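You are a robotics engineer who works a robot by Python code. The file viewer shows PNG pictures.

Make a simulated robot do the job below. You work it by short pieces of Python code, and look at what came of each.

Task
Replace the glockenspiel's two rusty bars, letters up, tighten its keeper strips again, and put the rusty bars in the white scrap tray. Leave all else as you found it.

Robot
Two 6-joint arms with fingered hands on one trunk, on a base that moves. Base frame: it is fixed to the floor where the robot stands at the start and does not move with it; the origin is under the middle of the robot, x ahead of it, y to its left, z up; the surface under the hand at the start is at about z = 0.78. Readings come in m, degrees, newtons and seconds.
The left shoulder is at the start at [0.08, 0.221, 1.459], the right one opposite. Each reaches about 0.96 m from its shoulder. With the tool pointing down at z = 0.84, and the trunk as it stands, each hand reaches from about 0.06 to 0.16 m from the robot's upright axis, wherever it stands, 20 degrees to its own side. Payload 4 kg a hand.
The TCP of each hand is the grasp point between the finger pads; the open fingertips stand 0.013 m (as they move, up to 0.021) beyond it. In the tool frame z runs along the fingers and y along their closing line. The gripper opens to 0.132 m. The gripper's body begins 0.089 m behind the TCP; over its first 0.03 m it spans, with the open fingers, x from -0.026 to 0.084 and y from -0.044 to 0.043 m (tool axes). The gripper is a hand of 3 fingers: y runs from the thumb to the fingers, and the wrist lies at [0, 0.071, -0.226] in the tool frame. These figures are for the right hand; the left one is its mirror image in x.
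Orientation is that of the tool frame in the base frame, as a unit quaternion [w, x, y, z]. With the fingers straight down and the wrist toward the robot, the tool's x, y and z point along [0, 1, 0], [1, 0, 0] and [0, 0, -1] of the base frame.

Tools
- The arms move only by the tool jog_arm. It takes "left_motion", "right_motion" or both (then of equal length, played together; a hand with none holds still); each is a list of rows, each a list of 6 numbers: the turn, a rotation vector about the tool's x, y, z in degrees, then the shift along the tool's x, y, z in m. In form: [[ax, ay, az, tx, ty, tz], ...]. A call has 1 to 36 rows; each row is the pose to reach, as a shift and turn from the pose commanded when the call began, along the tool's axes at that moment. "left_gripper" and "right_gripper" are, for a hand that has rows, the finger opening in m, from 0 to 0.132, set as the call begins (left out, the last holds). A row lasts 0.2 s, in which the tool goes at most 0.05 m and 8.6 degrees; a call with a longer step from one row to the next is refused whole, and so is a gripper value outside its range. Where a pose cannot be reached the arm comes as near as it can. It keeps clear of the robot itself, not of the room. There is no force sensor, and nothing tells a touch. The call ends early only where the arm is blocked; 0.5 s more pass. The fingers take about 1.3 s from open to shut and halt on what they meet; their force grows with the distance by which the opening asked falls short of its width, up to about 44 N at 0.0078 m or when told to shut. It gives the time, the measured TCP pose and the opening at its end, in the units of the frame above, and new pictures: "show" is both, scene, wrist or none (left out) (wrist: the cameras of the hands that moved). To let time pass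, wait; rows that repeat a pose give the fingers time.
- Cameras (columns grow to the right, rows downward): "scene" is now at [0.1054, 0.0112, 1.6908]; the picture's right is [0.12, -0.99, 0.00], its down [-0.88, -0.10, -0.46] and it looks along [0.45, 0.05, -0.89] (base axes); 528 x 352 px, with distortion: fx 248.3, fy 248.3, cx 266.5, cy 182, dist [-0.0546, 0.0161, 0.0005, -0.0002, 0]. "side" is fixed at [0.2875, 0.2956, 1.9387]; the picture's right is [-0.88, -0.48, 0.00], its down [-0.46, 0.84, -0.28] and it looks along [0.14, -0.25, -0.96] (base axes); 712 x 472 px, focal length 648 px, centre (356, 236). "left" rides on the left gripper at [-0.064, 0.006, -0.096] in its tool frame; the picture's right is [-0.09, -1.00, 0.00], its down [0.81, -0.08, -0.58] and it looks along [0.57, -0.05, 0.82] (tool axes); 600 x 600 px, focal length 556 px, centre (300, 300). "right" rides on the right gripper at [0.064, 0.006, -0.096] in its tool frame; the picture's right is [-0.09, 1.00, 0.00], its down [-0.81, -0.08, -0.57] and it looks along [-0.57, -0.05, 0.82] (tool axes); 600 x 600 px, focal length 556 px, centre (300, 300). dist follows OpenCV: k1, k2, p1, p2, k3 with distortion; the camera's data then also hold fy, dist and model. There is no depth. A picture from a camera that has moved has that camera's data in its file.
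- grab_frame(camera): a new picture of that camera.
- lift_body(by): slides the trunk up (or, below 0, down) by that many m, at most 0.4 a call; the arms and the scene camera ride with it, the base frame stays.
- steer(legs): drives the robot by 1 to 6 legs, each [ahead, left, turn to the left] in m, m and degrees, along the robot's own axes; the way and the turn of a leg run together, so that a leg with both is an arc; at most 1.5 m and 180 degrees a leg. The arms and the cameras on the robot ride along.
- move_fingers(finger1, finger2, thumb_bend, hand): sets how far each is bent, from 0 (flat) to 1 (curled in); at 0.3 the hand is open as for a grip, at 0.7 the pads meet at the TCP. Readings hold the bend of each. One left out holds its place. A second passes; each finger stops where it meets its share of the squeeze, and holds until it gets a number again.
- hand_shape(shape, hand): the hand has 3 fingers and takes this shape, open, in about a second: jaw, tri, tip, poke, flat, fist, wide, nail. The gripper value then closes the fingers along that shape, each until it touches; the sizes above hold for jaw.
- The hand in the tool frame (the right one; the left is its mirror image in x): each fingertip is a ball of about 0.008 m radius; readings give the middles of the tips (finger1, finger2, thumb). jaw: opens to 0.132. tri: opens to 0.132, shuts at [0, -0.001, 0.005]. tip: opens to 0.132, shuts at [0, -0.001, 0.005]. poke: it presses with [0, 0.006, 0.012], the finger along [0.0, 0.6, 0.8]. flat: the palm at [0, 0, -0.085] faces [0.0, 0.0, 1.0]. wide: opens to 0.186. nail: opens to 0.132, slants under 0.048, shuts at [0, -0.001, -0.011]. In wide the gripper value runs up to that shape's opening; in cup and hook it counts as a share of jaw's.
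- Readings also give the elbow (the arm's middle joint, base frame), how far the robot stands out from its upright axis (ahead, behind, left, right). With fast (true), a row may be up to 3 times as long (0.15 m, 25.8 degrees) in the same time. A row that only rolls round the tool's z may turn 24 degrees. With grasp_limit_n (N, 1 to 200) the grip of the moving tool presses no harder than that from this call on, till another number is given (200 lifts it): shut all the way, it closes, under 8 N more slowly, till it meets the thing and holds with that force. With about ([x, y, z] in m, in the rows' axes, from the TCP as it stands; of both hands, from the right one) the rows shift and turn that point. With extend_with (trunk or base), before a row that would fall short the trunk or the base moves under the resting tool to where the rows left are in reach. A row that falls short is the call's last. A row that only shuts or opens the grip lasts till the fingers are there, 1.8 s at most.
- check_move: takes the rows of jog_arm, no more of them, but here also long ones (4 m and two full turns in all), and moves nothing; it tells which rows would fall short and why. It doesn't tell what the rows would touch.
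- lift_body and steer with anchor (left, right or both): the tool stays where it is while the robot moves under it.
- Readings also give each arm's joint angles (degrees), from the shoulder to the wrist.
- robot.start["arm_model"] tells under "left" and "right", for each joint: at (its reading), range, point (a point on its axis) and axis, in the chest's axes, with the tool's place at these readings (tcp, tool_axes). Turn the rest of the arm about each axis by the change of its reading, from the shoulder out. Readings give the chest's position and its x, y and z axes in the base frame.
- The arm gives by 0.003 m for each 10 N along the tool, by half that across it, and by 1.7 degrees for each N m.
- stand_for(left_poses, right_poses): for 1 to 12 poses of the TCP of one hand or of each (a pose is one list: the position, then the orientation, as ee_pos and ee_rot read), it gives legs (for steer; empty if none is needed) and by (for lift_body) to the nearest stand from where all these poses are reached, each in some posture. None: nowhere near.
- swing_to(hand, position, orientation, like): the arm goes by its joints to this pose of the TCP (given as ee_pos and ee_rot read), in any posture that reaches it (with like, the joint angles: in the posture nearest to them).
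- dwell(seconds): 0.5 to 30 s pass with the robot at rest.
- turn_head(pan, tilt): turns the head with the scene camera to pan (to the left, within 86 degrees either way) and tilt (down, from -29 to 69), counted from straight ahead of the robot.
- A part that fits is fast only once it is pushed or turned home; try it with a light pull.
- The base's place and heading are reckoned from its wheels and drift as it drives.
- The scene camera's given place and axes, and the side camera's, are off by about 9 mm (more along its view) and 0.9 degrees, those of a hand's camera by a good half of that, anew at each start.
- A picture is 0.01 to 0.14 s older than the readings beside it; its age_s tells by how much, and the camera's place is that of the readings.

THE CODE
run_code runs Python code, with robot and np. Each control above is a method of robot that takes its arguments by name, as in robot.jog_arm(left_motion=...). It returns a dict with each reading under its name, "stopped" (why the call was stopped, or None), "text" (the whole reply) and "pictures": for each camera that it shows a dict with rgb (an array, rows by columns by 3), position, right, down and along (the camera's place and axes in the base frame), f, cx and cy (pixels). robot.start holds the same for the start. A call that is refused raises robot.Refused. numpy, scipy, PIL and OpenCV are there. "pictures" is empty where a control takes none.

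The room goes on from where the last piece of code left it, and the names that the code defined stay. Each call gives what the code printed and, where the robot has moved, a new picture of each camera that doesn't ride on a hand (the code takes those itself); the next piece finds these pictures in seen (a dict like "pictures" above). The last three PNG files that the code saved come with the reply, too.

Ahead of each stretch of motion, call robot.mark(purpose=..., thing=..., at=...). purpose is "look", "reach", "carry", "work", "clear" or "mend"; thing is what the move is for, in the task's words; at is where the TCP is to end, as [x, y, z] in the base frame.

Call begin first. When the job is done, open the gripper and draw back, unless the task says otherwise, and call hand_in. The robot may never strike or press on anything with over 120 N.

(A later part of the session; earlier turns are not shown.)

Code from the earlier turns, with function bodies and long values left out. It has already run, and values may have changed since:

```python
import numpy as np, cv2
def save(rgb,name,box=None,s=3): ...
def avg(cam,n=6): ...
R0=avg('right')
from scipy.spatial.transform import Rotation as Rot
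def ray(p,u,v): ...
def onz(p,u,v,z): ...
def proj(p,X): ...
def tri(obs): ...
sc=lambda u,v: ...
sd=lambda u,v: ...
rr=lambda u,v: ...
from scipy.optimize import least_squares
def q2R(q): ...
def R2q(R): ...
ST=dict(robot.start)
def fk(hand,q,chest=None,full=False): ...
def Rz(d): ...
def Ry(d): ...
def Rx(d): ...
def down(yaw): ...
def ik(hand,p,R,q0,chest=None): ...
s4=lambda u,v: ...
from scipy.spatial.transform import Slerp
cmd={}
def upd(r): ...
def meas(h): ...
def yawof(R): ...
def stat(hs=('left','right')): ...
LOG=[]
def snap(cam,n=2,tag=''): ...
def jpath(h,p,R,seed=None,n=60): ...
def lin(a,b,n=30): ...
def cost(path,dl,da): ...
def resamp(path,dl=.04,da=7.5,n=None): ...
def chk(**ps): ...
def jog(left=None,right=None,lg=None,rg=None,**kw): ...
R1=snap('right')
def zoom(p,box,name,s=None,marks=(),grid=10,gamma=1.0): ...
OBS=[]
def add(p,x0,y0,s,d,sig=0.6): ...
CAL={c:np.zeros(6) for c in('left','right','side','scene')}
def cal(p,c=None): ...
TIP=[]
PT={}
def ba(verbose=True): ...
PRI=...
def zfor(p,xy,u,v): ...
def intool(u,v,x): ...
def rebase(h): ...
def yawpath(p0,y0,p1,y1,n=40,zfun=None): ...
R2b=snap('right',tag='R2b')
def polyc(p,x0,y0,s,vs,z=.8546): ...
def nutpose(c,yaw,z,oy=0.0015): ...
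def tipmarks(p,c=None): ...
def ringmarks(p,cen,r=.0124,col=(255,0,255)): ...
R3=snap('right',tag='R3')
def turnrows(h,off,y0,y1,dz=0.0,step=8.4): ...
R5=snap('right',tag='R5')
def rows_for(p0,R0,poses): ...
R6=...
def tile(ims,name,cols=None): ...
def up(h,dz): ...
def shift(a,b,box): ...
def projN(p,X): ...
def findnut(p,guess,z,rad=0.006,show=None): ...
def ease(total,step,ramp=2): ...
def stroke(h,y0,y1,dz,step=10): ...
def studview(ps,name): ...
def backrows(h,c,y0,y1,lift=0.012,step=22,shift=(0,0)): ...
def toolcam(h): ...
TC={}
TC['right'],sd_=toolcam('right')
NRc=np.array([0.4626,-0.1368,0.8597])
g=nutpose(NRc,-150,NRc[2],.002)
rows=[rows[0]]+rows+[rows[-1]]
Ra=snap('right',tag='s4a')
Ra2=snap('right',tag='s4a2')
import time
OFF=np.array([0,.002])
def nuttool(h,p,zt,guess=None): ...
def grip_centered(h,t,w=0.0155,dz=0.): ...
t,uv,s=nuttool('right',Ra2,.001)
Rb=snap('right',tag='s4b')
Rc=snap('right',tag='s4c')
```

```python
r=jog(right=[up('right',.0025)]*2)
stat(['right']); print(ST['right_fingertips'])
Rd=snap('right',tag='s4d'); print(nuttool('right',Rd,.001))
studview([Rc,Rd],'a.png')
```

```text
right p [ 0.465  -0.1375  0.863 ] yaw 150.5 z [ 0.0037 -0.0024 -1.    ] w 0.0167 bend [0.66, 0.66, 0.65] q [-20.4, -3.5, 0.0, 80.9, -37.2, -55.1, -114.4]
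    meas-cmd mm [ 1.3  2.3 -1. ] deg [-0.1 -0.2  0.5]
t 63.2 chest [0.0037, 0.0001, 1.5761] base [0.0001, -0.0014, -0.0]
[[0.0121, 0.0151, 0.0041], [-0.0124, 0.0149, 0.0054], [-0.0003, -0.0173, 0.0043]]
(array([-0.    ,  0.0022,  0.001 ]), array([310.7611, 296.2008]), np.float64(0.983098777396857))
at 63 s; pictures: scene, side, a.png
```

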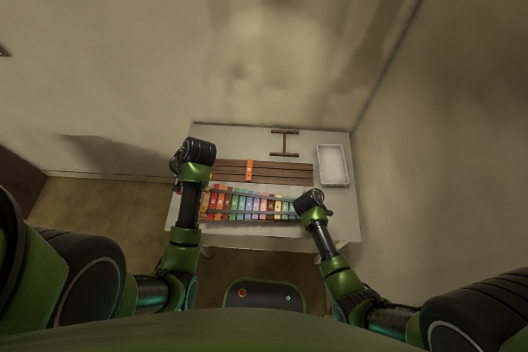

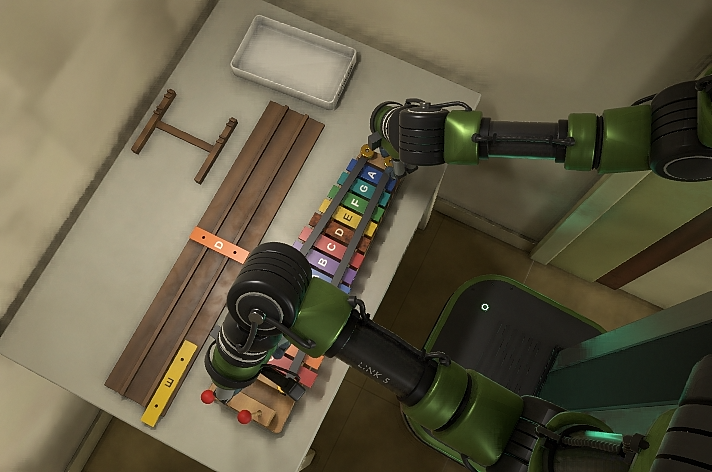

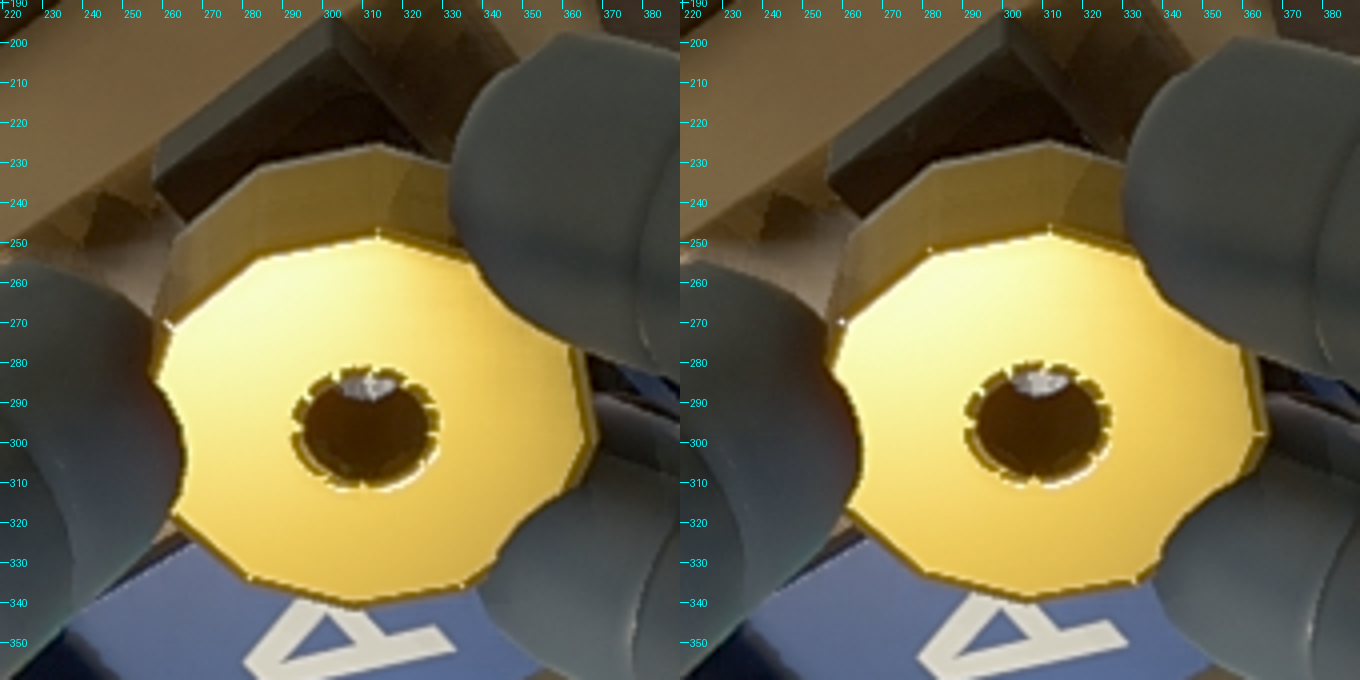

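```python
p,R=cmd['right']; c=p+R@np.r_[OFF,0]; print(c)
NRc=np.r_[c[:2],0.8605]
g=nutpose(NRc,-150,NRc[2],.002); top=g[0]+[0,0,.011]
rows=[(np.r_[p[:2],.8615],R),(np.r_[p[:2],.865],R),(top,down(143))]+[(top,down(y)) for y in(128,110,97,90)]
jog(right=rows,rg=.035); V1=snap('right',n=4,tag='V1')
jog(right=[(top,down(90-180*s)) for s in ease(180,22,2)]); V2=snap('right',n=4,tag='V2')
jog(right=[(top,down(y)) for y in(-98,-112,-128,-142)]+[(g[0]+[0,0,.005],g[1]),g,g])
Ra=snap('right',tag='s5a'); print(nuttool('right',Ra,.001))
zoom(V1,(200,150,420,330),'a.png',s=6,grid=20,gamma=.5);zoom(V2,(200,150,420,330),'b.png',s=6,grid=20,gamma=.5)
```

```text
[ 0.462  -0.1388  0.864 ]
(array([-0.0023,  0.0004,  0.001 ]), array([303.3387, 304.9115]), np.float64(0.9723194459313125))
at 70 s; pictures: scene, side, a.png, b.png
```

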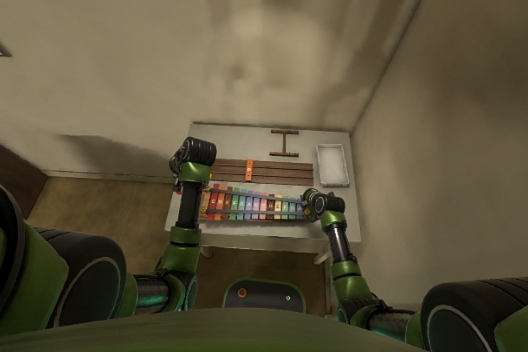

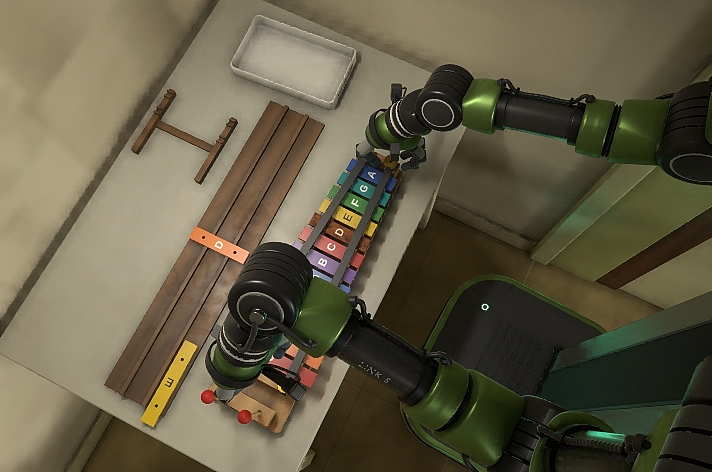

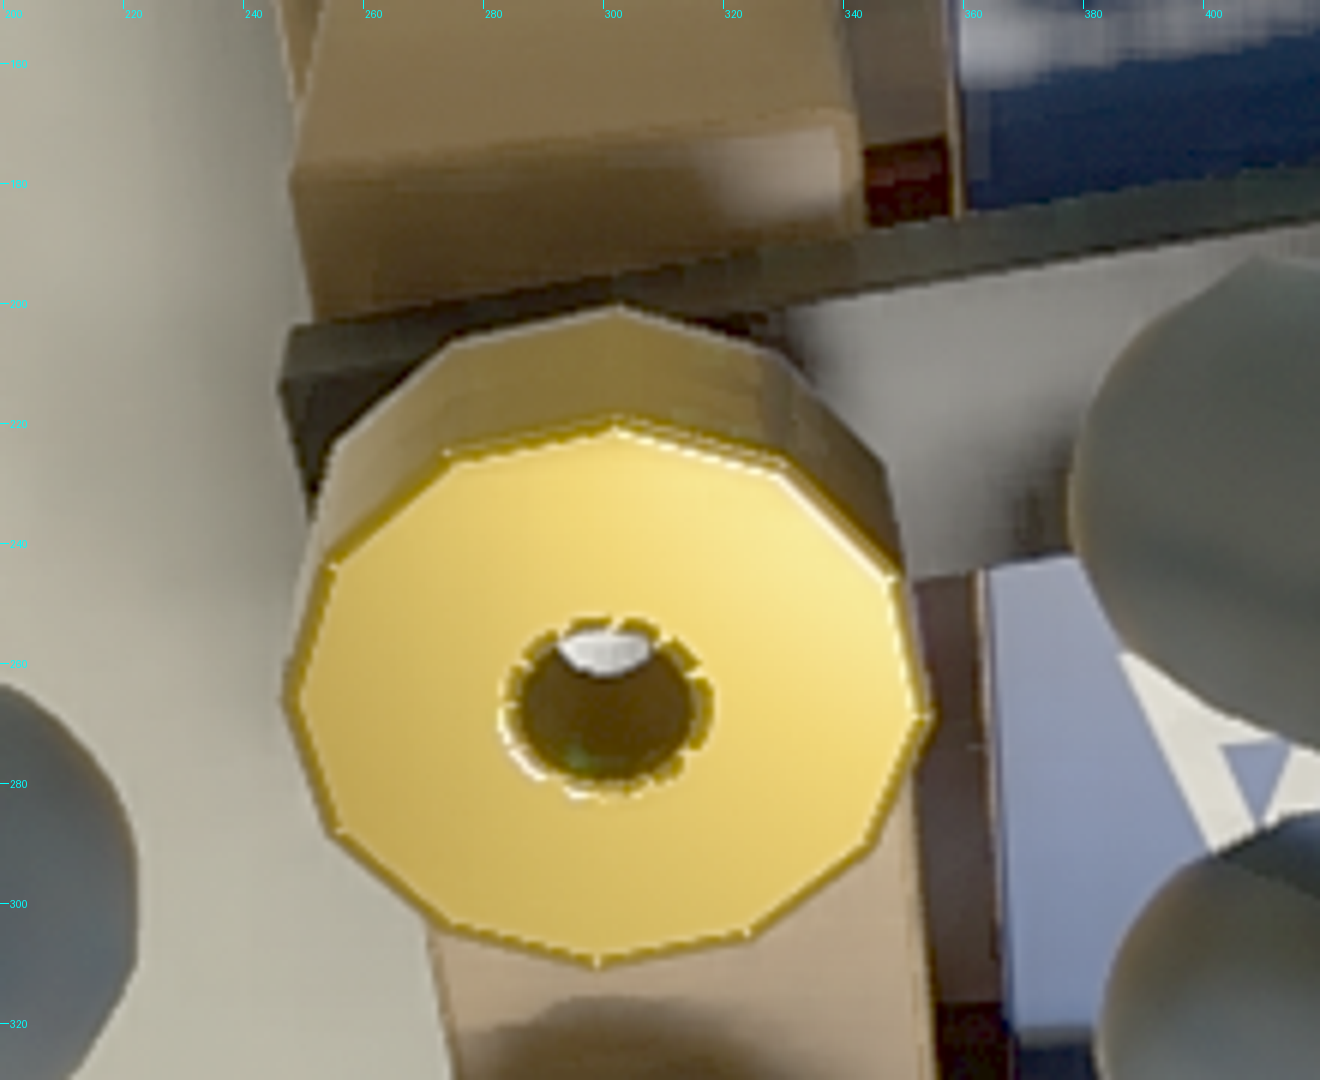

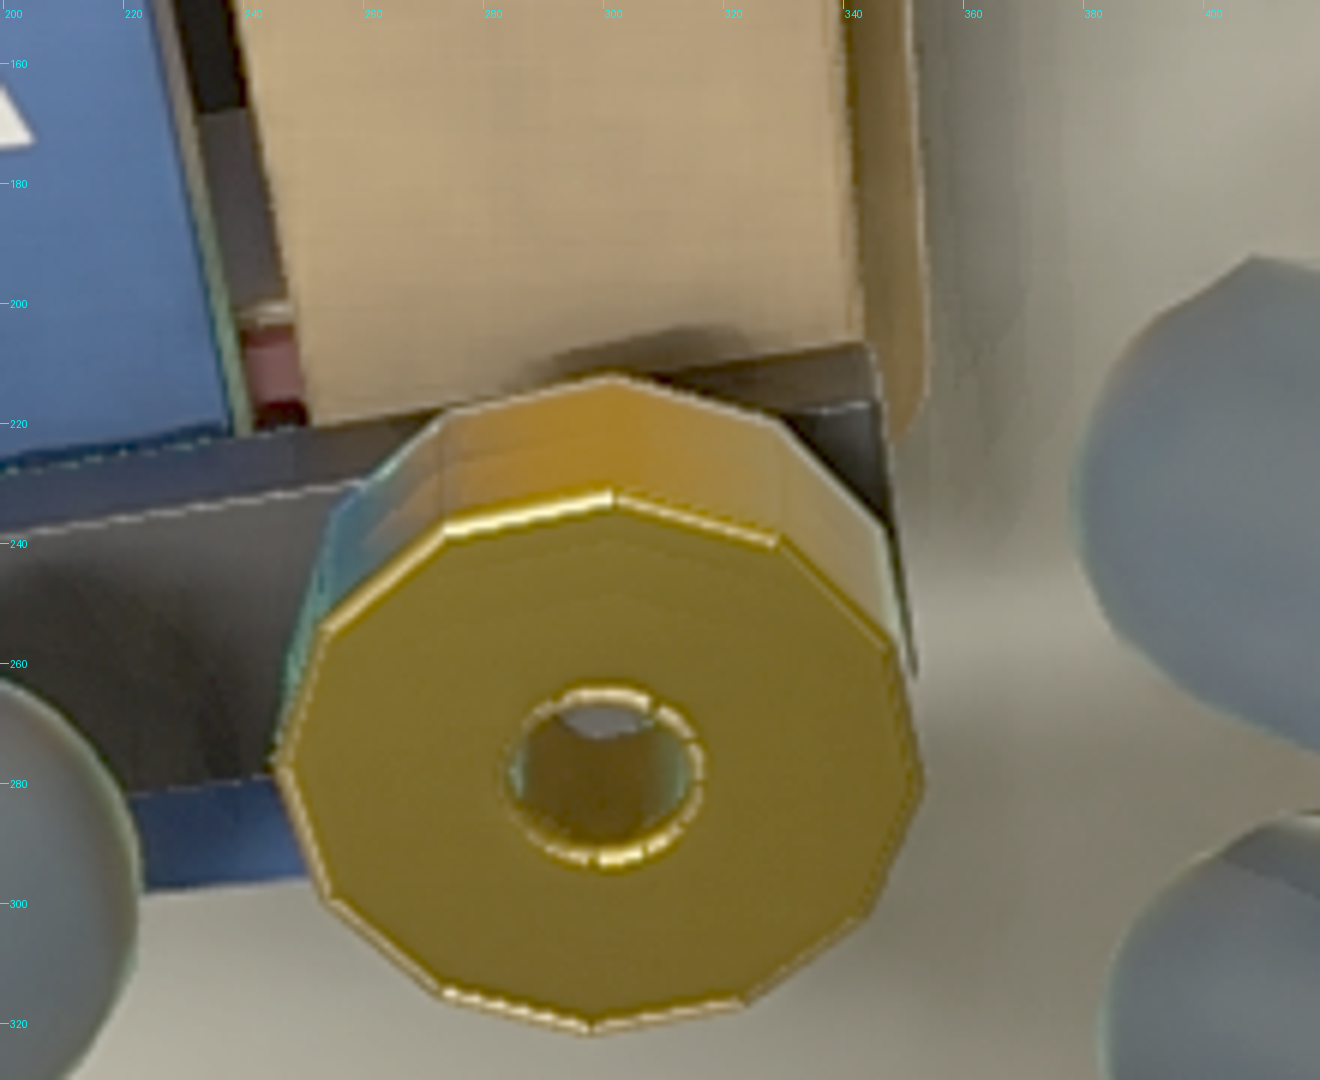

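```python
t,uv,s=nuttool('right',Ra,.001)
grip_centered('right',t)
p,R=cmd['right']; print('centre',p+R@np.r_[OFF,0])
Rb=snap('right',tag='s5b'); print(nuttool('right',Rb,.001))
r=jog(right=turnrows('right',OFF,-150,150,0.0012,8.4))
Rc=snap('right',tag='s5c')
r=jog(right=[up('right',.003)]*2)
stat(['right']); print(ST['right_fingertips'])
Rd=snap('right',tag='s5d'); print(nuttool('right',Rd,.001))
studview([Ra,Rb,Rc,Rd],'a.png')
```

```text
centre [ 0.4623 -0.1361  0.8605]
(array([0.001 , 0.0016, 0.001 ]), array([307.8185, 292.3695]), np.float64(0.9361548701059549))
right p [ 0.4638 -0.1347  0.8643] yaw 149.8 z [ 0.001  -0.0017 -1.    ] w 0.0172 bend [0.66, 0.67, 0.64] q [-20.6, -3.2, 0.0, 81.0, -37.0, -55.8, -114.0]
    meas-cmd mm [-0.2  2.4 -0.4] deg [-0.1 -0.1 -0.2]
t 79.7 chest [0.0025, 0.0004, 1.577] base [0.0001, -0.0014, -0.0]
[[0.0122, 0.0155, 0.0049], [-0.012, 0.0134, 0.0033], [-0.0001, -0.0173, 0.003]]
(array([0.0006, 0.0019, 0.001 ]), array([309.2305, 294.0218]), np.float64(0.9808964207072928))
at 80 s; pictures: scene, side, a.png
```

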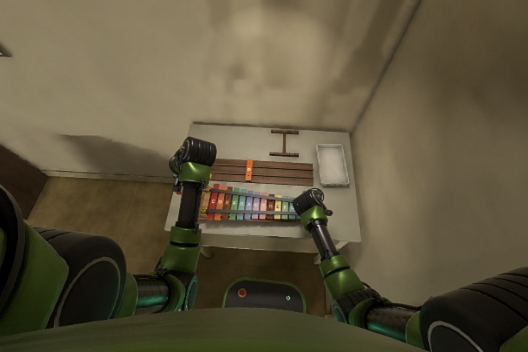

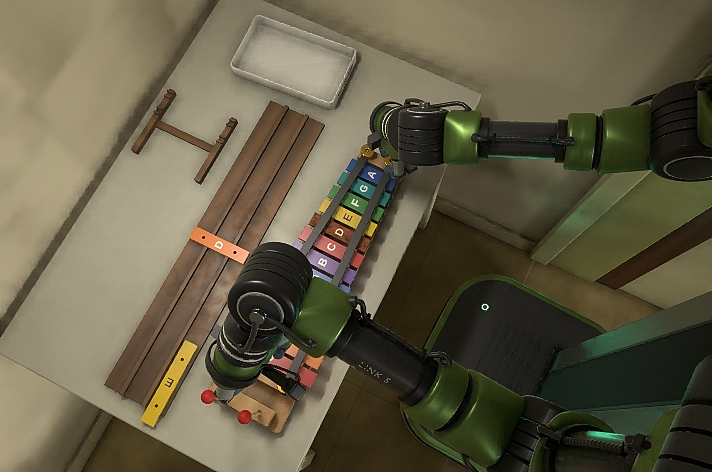

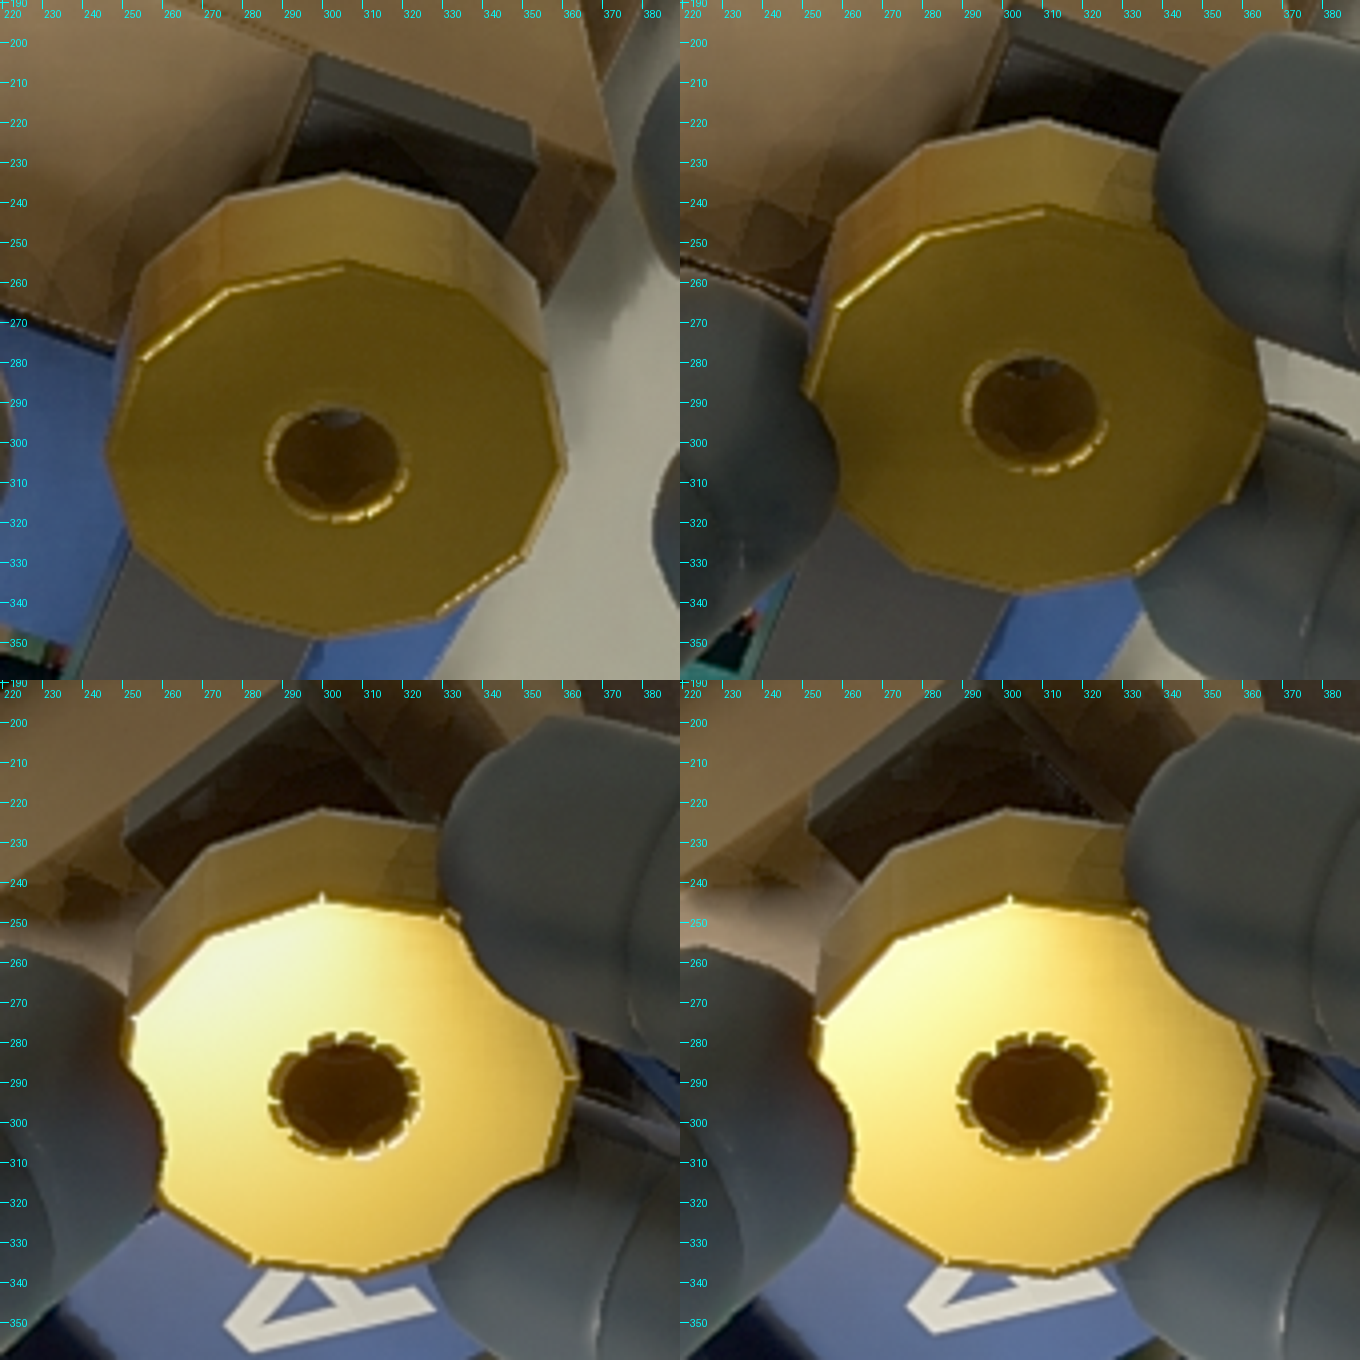

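```python
r=jog(right=[up('right',.002),up('right',.004),up('right',.004)])
stat(['right']); print(ST['right_fingertips'])
Re=snap('right',tag='s5e'); print(nuttool('right',Re,.001))
tile([zoom(p,(180,130,420,400),None,s=3,grid=20,gamma=.7) for p in(Rd,Re)],'a.png')
```

```text
right p [ 0.4643 -0.1339  0.8686] yaw 149.8 z [ 0.001  -0.0017 -1.    ] w 0.0172 bend [0.66, 0.67, 0.64] q [-20.6, -3.4, 0.0, 82.0, -36.7, -56.4, -114.5]
    meas-cmd mm [ 0.3  3.2 -0.1] deg [-0.1 -0.1 -0.2]
t 80.6 chest [0.0024, 0.0005, 1.577] base [0.0001, -0.0014, -0.0]
[[0.0122, 0.0155, 0.0049], [-0.012, 0.0134, 0.0033], [-0.0001, -0.0173, 0.003]]
(array([0.0008, 0.0017, 0.001 ]), array([308.4513, 293.3568]), np.float64(0.9824873889045204))
at 81 s; pictures: scene, side, a.png
```

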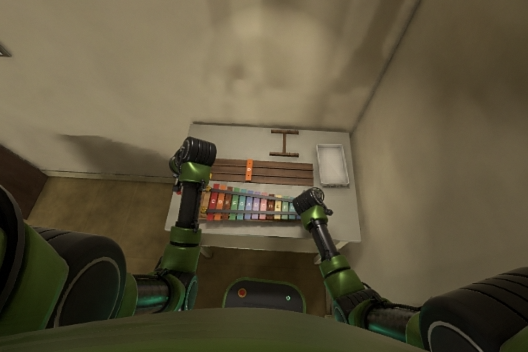

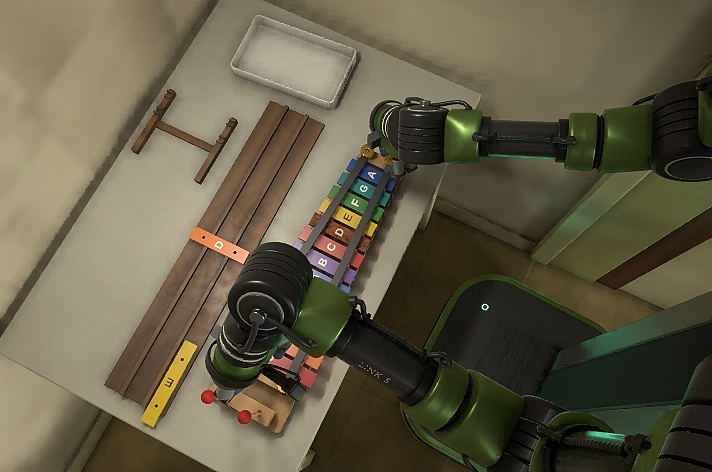

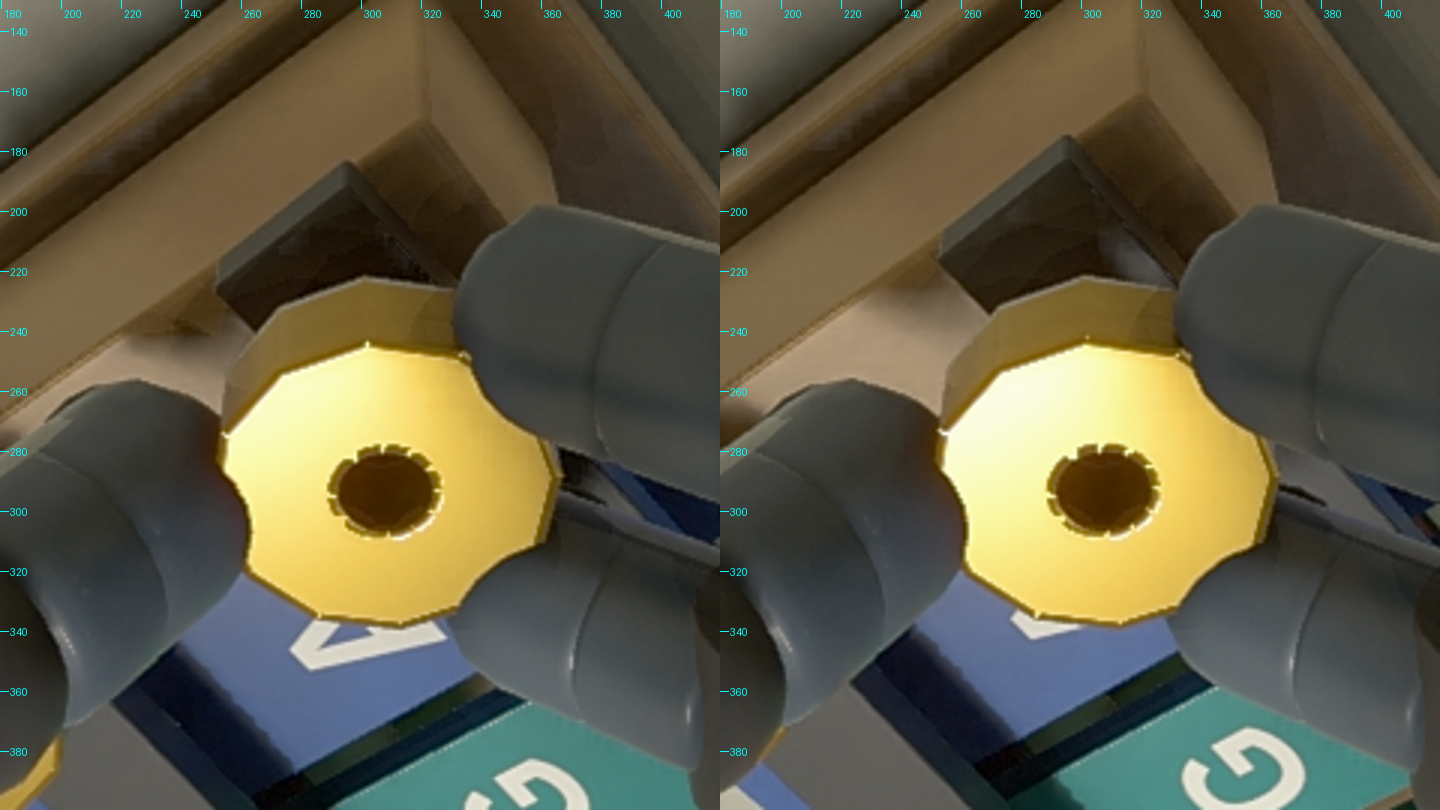

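```python
zoom(R2b,(200,40,400,220),'a.png',s=6,grid=10,gamma=.6)
zoom(V1,(0,0,600,600),'b.png',s=2,grid=50,gamma=.7)
zoom(R6,(200,60,440,240),'c.png',s=5,grid=10,gamma=.6)
```

```text
at 81 s; pictures: a.png, b.png, c.png
```

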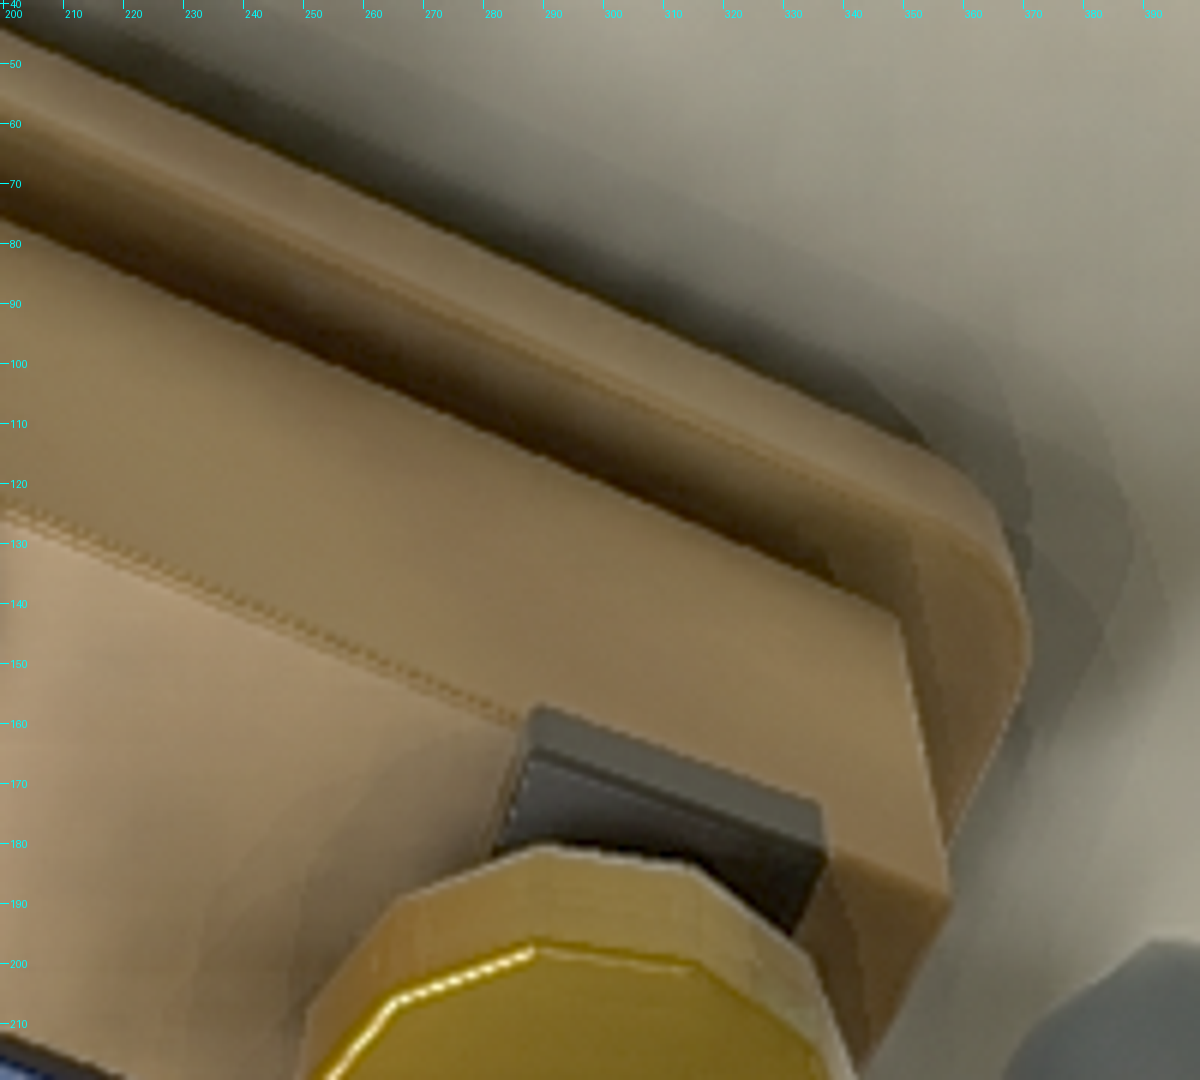

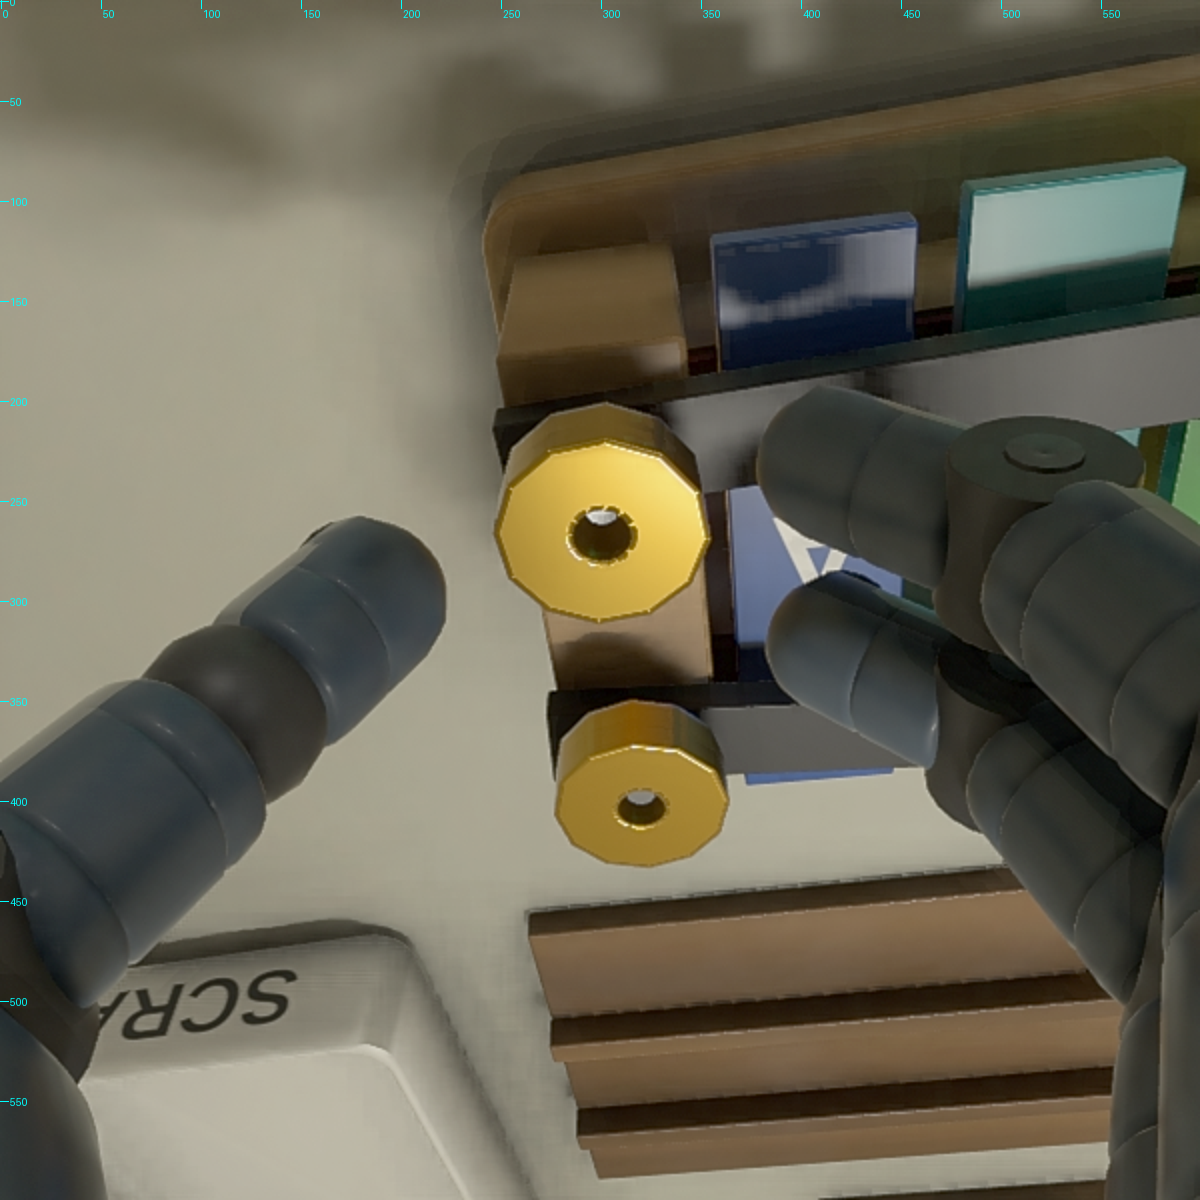

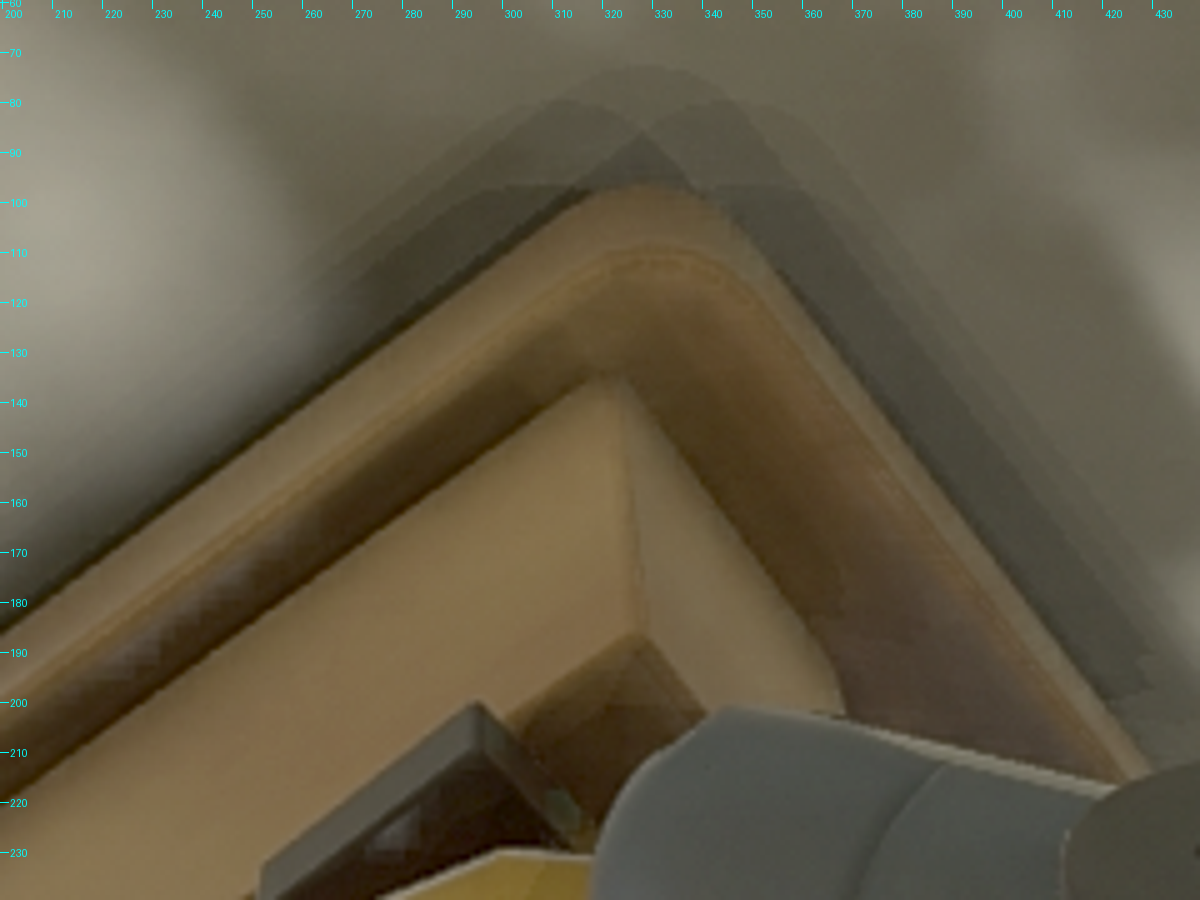

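```python
c=cal(R6); px=lambda X,Y:(200+X/5-.5,60+Y/5-.5)
a=onz(c,*px(641,632),.8417); z1=zfor(c,a,*px(613,368)); print('block bottom',a,z1)
b=onz(c,*px(655,248),z1[0]); print('plate bottom',zfor(c,b,*px(645,184)))
c=cal(R2b); px=lambda X,Y:(200+X/6-.5,40+Y/6-.5)
a=onz(c,*px(950,898),.8417); z1=zfor(c,a,*px(898,615)); print('block bottom',a,z1)
b=onz(c,*px(600,385),z1[0]); print('plate bottom',zfor(c,b,*px(590,293)))
c=cal(V1); px=lambda X,Y:(X/2-.5,Y/2-.5)
print(tri([(c,*px(529,936)),(cal(R0),379/1.6,412/1.6)]))
print(tri([(c,*px(552,1044)),(cal(R0),453/1.6,414/1.6)]),tri([(c,*px(578,1136)),(cal(R0),557/1.6,402/1.6)]),tri([(c,*px(598,1177)),(cal(R0),652/1.6,378/1.6)]))
print('FR from V1/R0/R1',tri([(c,*px(641,809)),(cal(R0),20.4,281.4),(cal(R1),281.8,139)]))
for z in(.79,.792,.794):
    a=onz(c,*px(529,936),z); print(z,a,'board bottom',zfor(c,a,*px(528,912)))
a=onz(c,*px(551,1020),.792); print('rib top',a,zfor(c,a,*px(552,1045)))
a=onz(c,*px(712,248),.836); print('bar bottom',zfor(c,a,*px(712,234)))
```

```text
block bottom [ 0.4479 -0.1493  0.8417] (np.float64(0.8055616048504559), np.float64(0.0002694468685563578))
plate bottom (np.float64(0.7929647694065471), np.float64(7.92032296361272e-05))
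block bottom [ 0.4518 -0.15    0.8417] (np.float64(0.8058125980907909), np.float64(0.00018449680679021762))
plate bottom (np.float64(0.7887981791857697), np.float64(0.0007773660044997482))
(array([ 0.6238, -0.1711,  0.7921]), [0.0001820576624441058, 0.00018205766244406077])
(array([ 0.6568, -0.1688,  0.8014]), [0.0004225528998176035, 0.00042255289981772036]) (array([ 0.701 , -0.1662,  0.8022]), [0.00022357164517635488, 0.00022357164517639345]) (array([ 0.742 , -0.1639,  0.7928]), [0.00032364964089982173, 0.00032364964089979706])
FR from V1/R0/R1 (array([ 0.5103, -0.1365,  0.8594]), [0.0005296641914573928, 0.0006801132192575298, 0.0005510410337357632])
0.79 [ 0.6264 -0.1714  0.79  ] board bottom (np.float64(0.7825278210029365), np.float64(0.0007360138680245185))
0.792 [ 0.6238 -0.1709  0.792 ] board bottom (np.float64(0.784611056986691), np.float64(0.0007278150764289519))
0.794 [ 0.6212 -0.1704  0.794 ] board bottom (np.float64(0.7866942929704456), np.float64(0.0007196162848333032))
rib top [ 0.6599 -0.1695  0.792 ] (np.float64(0.7994189368453779), np.float64(0.0006180740924435308))
bar bottom (np.float64(0.8309868249935067), np.float64(0.00035818823848963267))
at 81 s; pictures: none, as the robot has not moved
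```

```python
from scipy.sparse import lil_matrix
PN={}
def cal(p,c=None,pn=None):
    c=CAL[p['cam']] if c is None else c
    A=np.array([p['right'],p['down'],p['along']],float).T
    U,_,Vt=np.linalg.svd(A);A=U@Vt
    q=dict(p); q['position']=np.array(p['position'])+A@c[:3]
    B=A@Rot.from_rotvec(c[3:]).as_matrix()
    pn=PN.get(id(p)) if pn is None else pn
    if pn is not None: q['position']=q['position']+pn[:3]; B=Rot.from_rotvec(pn[3:]).as_matrix()@B
    q['right'],q['down'],q['along']=B.T
    return q
# nominal cameras in the tool frame (mean of the readings)
def nomcam(h):
    sx=1 if h=='right' else -1
    A=np.array([[-0.0932,0.9956*sx,0.],[-0.8146*sx,-0.0762,-0.575],[-0.5725*sx,-0.0535,0.8182]]).T
    U,_,Vt=np.linalg.svd(A);A=U@Vt
    return dict(position=np.array([.064*sx,.006,-.096]),right=A[:,0],down=A[:,1],along=A[:,2],f=555.7,cx=300.,cy=300.,cam=h)
for h in('right','left'):
    ps=[p for p in LOG if p['cam']==h]
    print(h,len(ps),np.mean([p['tcp'][1].T@(p['position']-p['tcp'][0]) for p in ps],0),np.mean([np.array([p['right'],p['down'],p['along']])@p['tcp'][1] for p in ps],0))
NC={h:nomcam(h) for h in('right','left')}
def ba(verbose=True,show=None):
    names=sorted({o[0] for o in OBS}); cams=list(CAL)
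    pics=list({id(o[1]):o[1] for o in OBS if o[1]['cam'] in('left','right')}.values())
    for n in names:
        if n not in PT:
            ob=[(cal(o[1]),o[2],o[3]) for o in OBS if o[0]==n]
            PT[n]=tri(ob)[0] if len(ob)>1 else onz(*ob[0],.83)
    k0=24+3*len(names)
    x0=np.r_[np.concatenate([CAL[c] for c in cams]),np.concatenate([PT[n] for n in names]),np.concatenate([PN.get(id(p),np.zeros(6)) for p in pics])]
    groups={}
    for o in OBS: groups.setdefault(id(o[1]),[]).append(o)
    def f(x,show=False):
        C={c:x[6*i:6*i+6] for i,c in enumerate(cams)}; X={n:x[24+3*i:27+3*i] for i,n in enumerate(names)}
        N={id(p):x[k0+6*i:k0+6*i+6] for i,p in enumerate(pics)}; res=[]
        for k,g in groups.items():
            p=g[0][1]; c=cal(p,C[p['cam']],N.get(k,np.zeros(6)))
            if p['cam']=='scene': uv=np.array([proj(c,X[o[0]]) for o in g])
            else: uv=projN(c,np.array([X[o[0]] for o in g]))
            e=uv-np.array([o[2:4] for o in g],float); res.append((e/np.array([o[4] for o in g])[:,None]).ravel())
            if show:
                for o,ee in zip(g,e):
                    if np.abs(ee).max()>1.6: print('  res',o[0],p['cam'],p.get('tag'),np.round(ee,1))
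        for p,t,u,v,s in TIP:
            e=proj(cal(NC[p['cam']],C[p['cam']],np.zeros(6)),t)-[u,v]; res.append(e/s)
            if show: print('  tip',p['cam'],np.round(e,1))
        for c in cams:
            k=1 if c in('side','scene') else .55
            res+=[C[c][:3]/(np.array([.005,.005,.008])*k),C[c][3:]/np.radians(.55*k)]
        for v in N.values(): res+=[v[:3]/.0008,v[3:]/np.radians(.1)]
        for g in PRI: res.append(np.atleast_1d(g(X)))
        return np.concatenate(res)
    s=least_squares(f,x0,loss='soft_l1',x_scale=.01,max_nfev=25); f(s.x,verbose)
    for i,c in enumerate(cams): CAL[c]=s.x[6*i:6*i+6]
    for i,n in enumerate(names): PT[n]=s.x[24+3*i:27+3*i]
    for i,p in enumerate(pics): PN[id(p)]=s.x[k0+6*i:k0+6*i+6]
    for h in('left','right'): TC[h]=cal(NC[h],CAL[h],np.zeros(6))
    if verbose:
        print('cost',s.cost)
        for c in cams: print(c,CAL[c][:3]*1000,np.degrees(CAL[c][3:]))
        print({h:TC[h]['position'] for h in TC})
        for n in (show or names): print(n,PT[n])
add(V1,0,0,2,dict(boardNR=(529,936),Anm=(712,248),Anp=(917,226),rib1R=(552,1044),rib2R=(578,1136),boardFR=(598,1177),Afm=(746,783),Afp=(893,771)),.8)
add(R0,0,0,1.6,dict(rib1R=(453,414),rib2R=(557,402),boardFR=(652,378)),.8)
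add(V1,200,150,6,dict(blkNm=(292,178)),1.)
add(R6,200,60,5,dict(blkNm=(641,632)),1.); add(R2b,200,40,6,dict(blkNm=(950,898)),1.); add(R3,250,170,9,dict(blkNm=(1175,562)),1.)
OBS.append(('nutFR',V1,*findnut(V1,PT['nutFR'],.8603)[0],.7)); OBS.append(('nutFR',R5,335.4,68.5,.7)); OBS.append(('nutFR',V2,*findnut(V2,PT['nutFR'],.8603)[0],.7))
OBS.append(('nutNR',R3,313.8,297.9,.4)); OBS.append(('nutNR',R5,315.2,299.3,.7))
OBS.append(('nutNR4',V1,300.1,266.6,.5));OBS.append(('nutNR4',V2,299.7,278.4,.5))
PRI.append(lambda X:(X['nutNR4']-X['nutNR']-[0,0,.0033])/np.array([.0007,.0007,.0004]))
OBS.append(('nutNR1',R6,310.,298.9,.5)); PRI.append(lambda X:(X['nutNR1']-X['nutNR']-[0,0,.0008])/.0003)
PT['nutNR4']=PT['nutNR']+[0,0,.0033];PT['nutNR1']=PT['nutNR']+[0,0,.0008]
ba()
```

```text
right 28 [ 0.0639  0.006  -0.0951] [[-0.0926  0.9957 -0.0002]
 [-0.8144 -0.0759 -0.5752]
 [-0.5728 -0.0531  0.818 ]]
left 2 [-0.0643  0.0063 -0.0956] [[-0.0922 -0.9957 -0.0028]
 [ 0.8151 -0.0739 -0.5746]
 [ 0.572  -0.0552  0.8184]]
  tip right [-1.3 -3.6]
  tip right [-0.5  1. ]
  tip right [0.7 3. ]
  tip left [ 0.1 -4. ]
  tip left [0.2 0.6]
  tip left [0.1 0.9]
cost 29.45933375066626
left [ 0.705  -1.1559 -3.0439] [-0.0573  0.5914 -0.1879]
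right [-0.6415 -2.5052 -2.8561] [ 0.0776 -0.0002 -0.0081]
side [-0.5293  1.9135  0.9389] [ 0.2595 -0.3225  0.0345]
scene [  1.8164   0.3048 -20.4581] [-0.3812  0.9535  0.1961]
{'right': array([ 0.0677,  0.0057, -0.0969]), 'left': array([-0.0667,  0.0055, -0.0978])}
Afm [ 0.532  -0.1179  0.8315]
Afp [ 0.5316 -0.0934  0.8312]
Anm [ 0.4405 -0.1198  0.8313]
Anp [ 0.4401 -0.0952  0.8313]
Cfp [0.5623 0.281  0.8342]
Dh1 [0.701  0.139  0.8021]
Dh2 [0.636  0.1362 0.8021]
Efm [0.6304 0.3116 0.7942]
Efp [0.6218 0.4624 0.7956]
Eh1 [0.6167 0.3433 0.7931]
Eh2 [0.612  0.4302 0.7939]
Enm [0.6055 0.3106 0.7937]
Enp [0.5978 0.4614 0.7939]
ballF [0.5056 0.3585 0.9914]
ballN [0.4428 0.3575 0.9901]
blkNm [ 0.45   -0.1478  0.8361]
blkm [ 0.5242 -0.1459  0.8372]
blkp [ 0.5238 -0.1232  0.837 ]
boardFR [ 0.742  -0.1643  0.7876]
boardNR [ 0.6233 -0.17    0.7879]
holeF [0.5053 0.353  0.837 ]
holeN [0.4462 0.3518 0.8364]
nutFL [0.5271 0.2968 0.8562]
nutFR [ 0.5104 -0.1349  0.8564]
nutNL [0.4292 0.295  0.8562]
nutNR [ 0.4631 -0.1361  0.8564]
nutNR1 [ 0.4634 -0.1361  0.8573]
nutNR4 [ 0.4627 -0.1359  0.8596]
rib1R [ 0.6562 -0.1681  0.7969]
rib2R [ 0.7006 -0.1661  0.7973]
sFRf [ 0.5166 -0.1485  0.8434]
sFRn [ 0.5029 -0.1479  0.8425]
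sNRn [ 0.4575 -0.1497  0.843 ]
tabNR [ 0.3861 -0.3825  0.7774]
at 81 s; pictures: none, as the robot has not moved
```

```python
from scipy.interpolate import PchipInterpolator
def curve(h,wps,y0,y1,R1=None,n=80):
    """smooth path through waypoints, yaw spread evenly along it"""
    P_=np.array([cmd[h][0]]+[np.array(w,float) for w in wps]); d=np.r_[0,np.cumsum(np.linalg.norm(np.diff(P_,axis=0),axis=1)+1e-6)]
    f=PchipInterpolator(d/d[-1],P_); return [(f(s),down(y0+(y1-y0)*s)) for s in np.linspace(0,1,n)]
def soft(path,dl=.03,da=8.2,ramp=2,n=None):
    c=cost(path,dl,da); e=ease(c[-1],1,ramp)
    if n is not None:
        w=np.array([min(1,(i+1)/(ramp+1),(n-i)/(ramp+1)) for i in range(n)]); e=np.cumsum(w)/w.sum()
    Ps=np.array([p for p,_ in path]); sl=Slerp(c,Rot.from_matrix([R for _,R in path]))
    return [(np.array([np.interp(t,c,Ps[:,i]) for i in range(3)]),sl(min(t,c[-1])).as_matrix()) for t in e*c[-1]]
PARK={'NR':np.array([0.455,-0.245]),'FR':np.array([0.525,-0.245])}
p=cmd['right'][0]; tgt=np.r_[PARK['NR'],0.7935]
robot.mark(purpose='carry',thing='near right thumb nut',at=[float(x) for x in tgt])
rows=[up('right',.006),up('right',.012)]
cmd0=cmd['right']; cmd['right']=rows[-1]
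path=curve('right',[[0.461,-0.17,0.884],[0.456,-0.228,0.86],np.r_[PARK['NR'],0.82],np.r_[PARK['NR'],0.80]],150,70)
cmd['right']=cmd0
rows+=soft(path,.025)+[(np.r_[PARK['NR'],.7965],down(70)),(tgt,down(70))]
print(len(rows)); chk(right=rows)
jog(right=rows); stat(['right'])
Rp=snap('right',tag='parkNR'); zoom(Rp,(150,150,450,400),'a.png',s=4,grid=20,gamma=.7)
```

```text
16
every row is in reach
right fingertips at the last pose, as now bent (base frame): [[0.449, -0.225, 0.788], [0.471, -0.235, 0.789], [0.449, -0.259, 0.79]]
right p [ 0.4548 -0.2429  0.7943] yaw 70.0 z [-0.0023 -0.0016 -1.    ] w 0.0172 bend [0.66, 0.67, 0.64] q [-6.4, 12.7, 0.0, 48.4, -35.5, -83.1, -52.1]
    meas-cmd mm [-0.2  2.1  0.8] deg [-0.1  0.1 -0. ]
t 84.1 chest [0.003, 0.0003, 1.577] base [0.0001, -0.0014, -0.0]
at 84 s; pictures: scene, side, a.png
```

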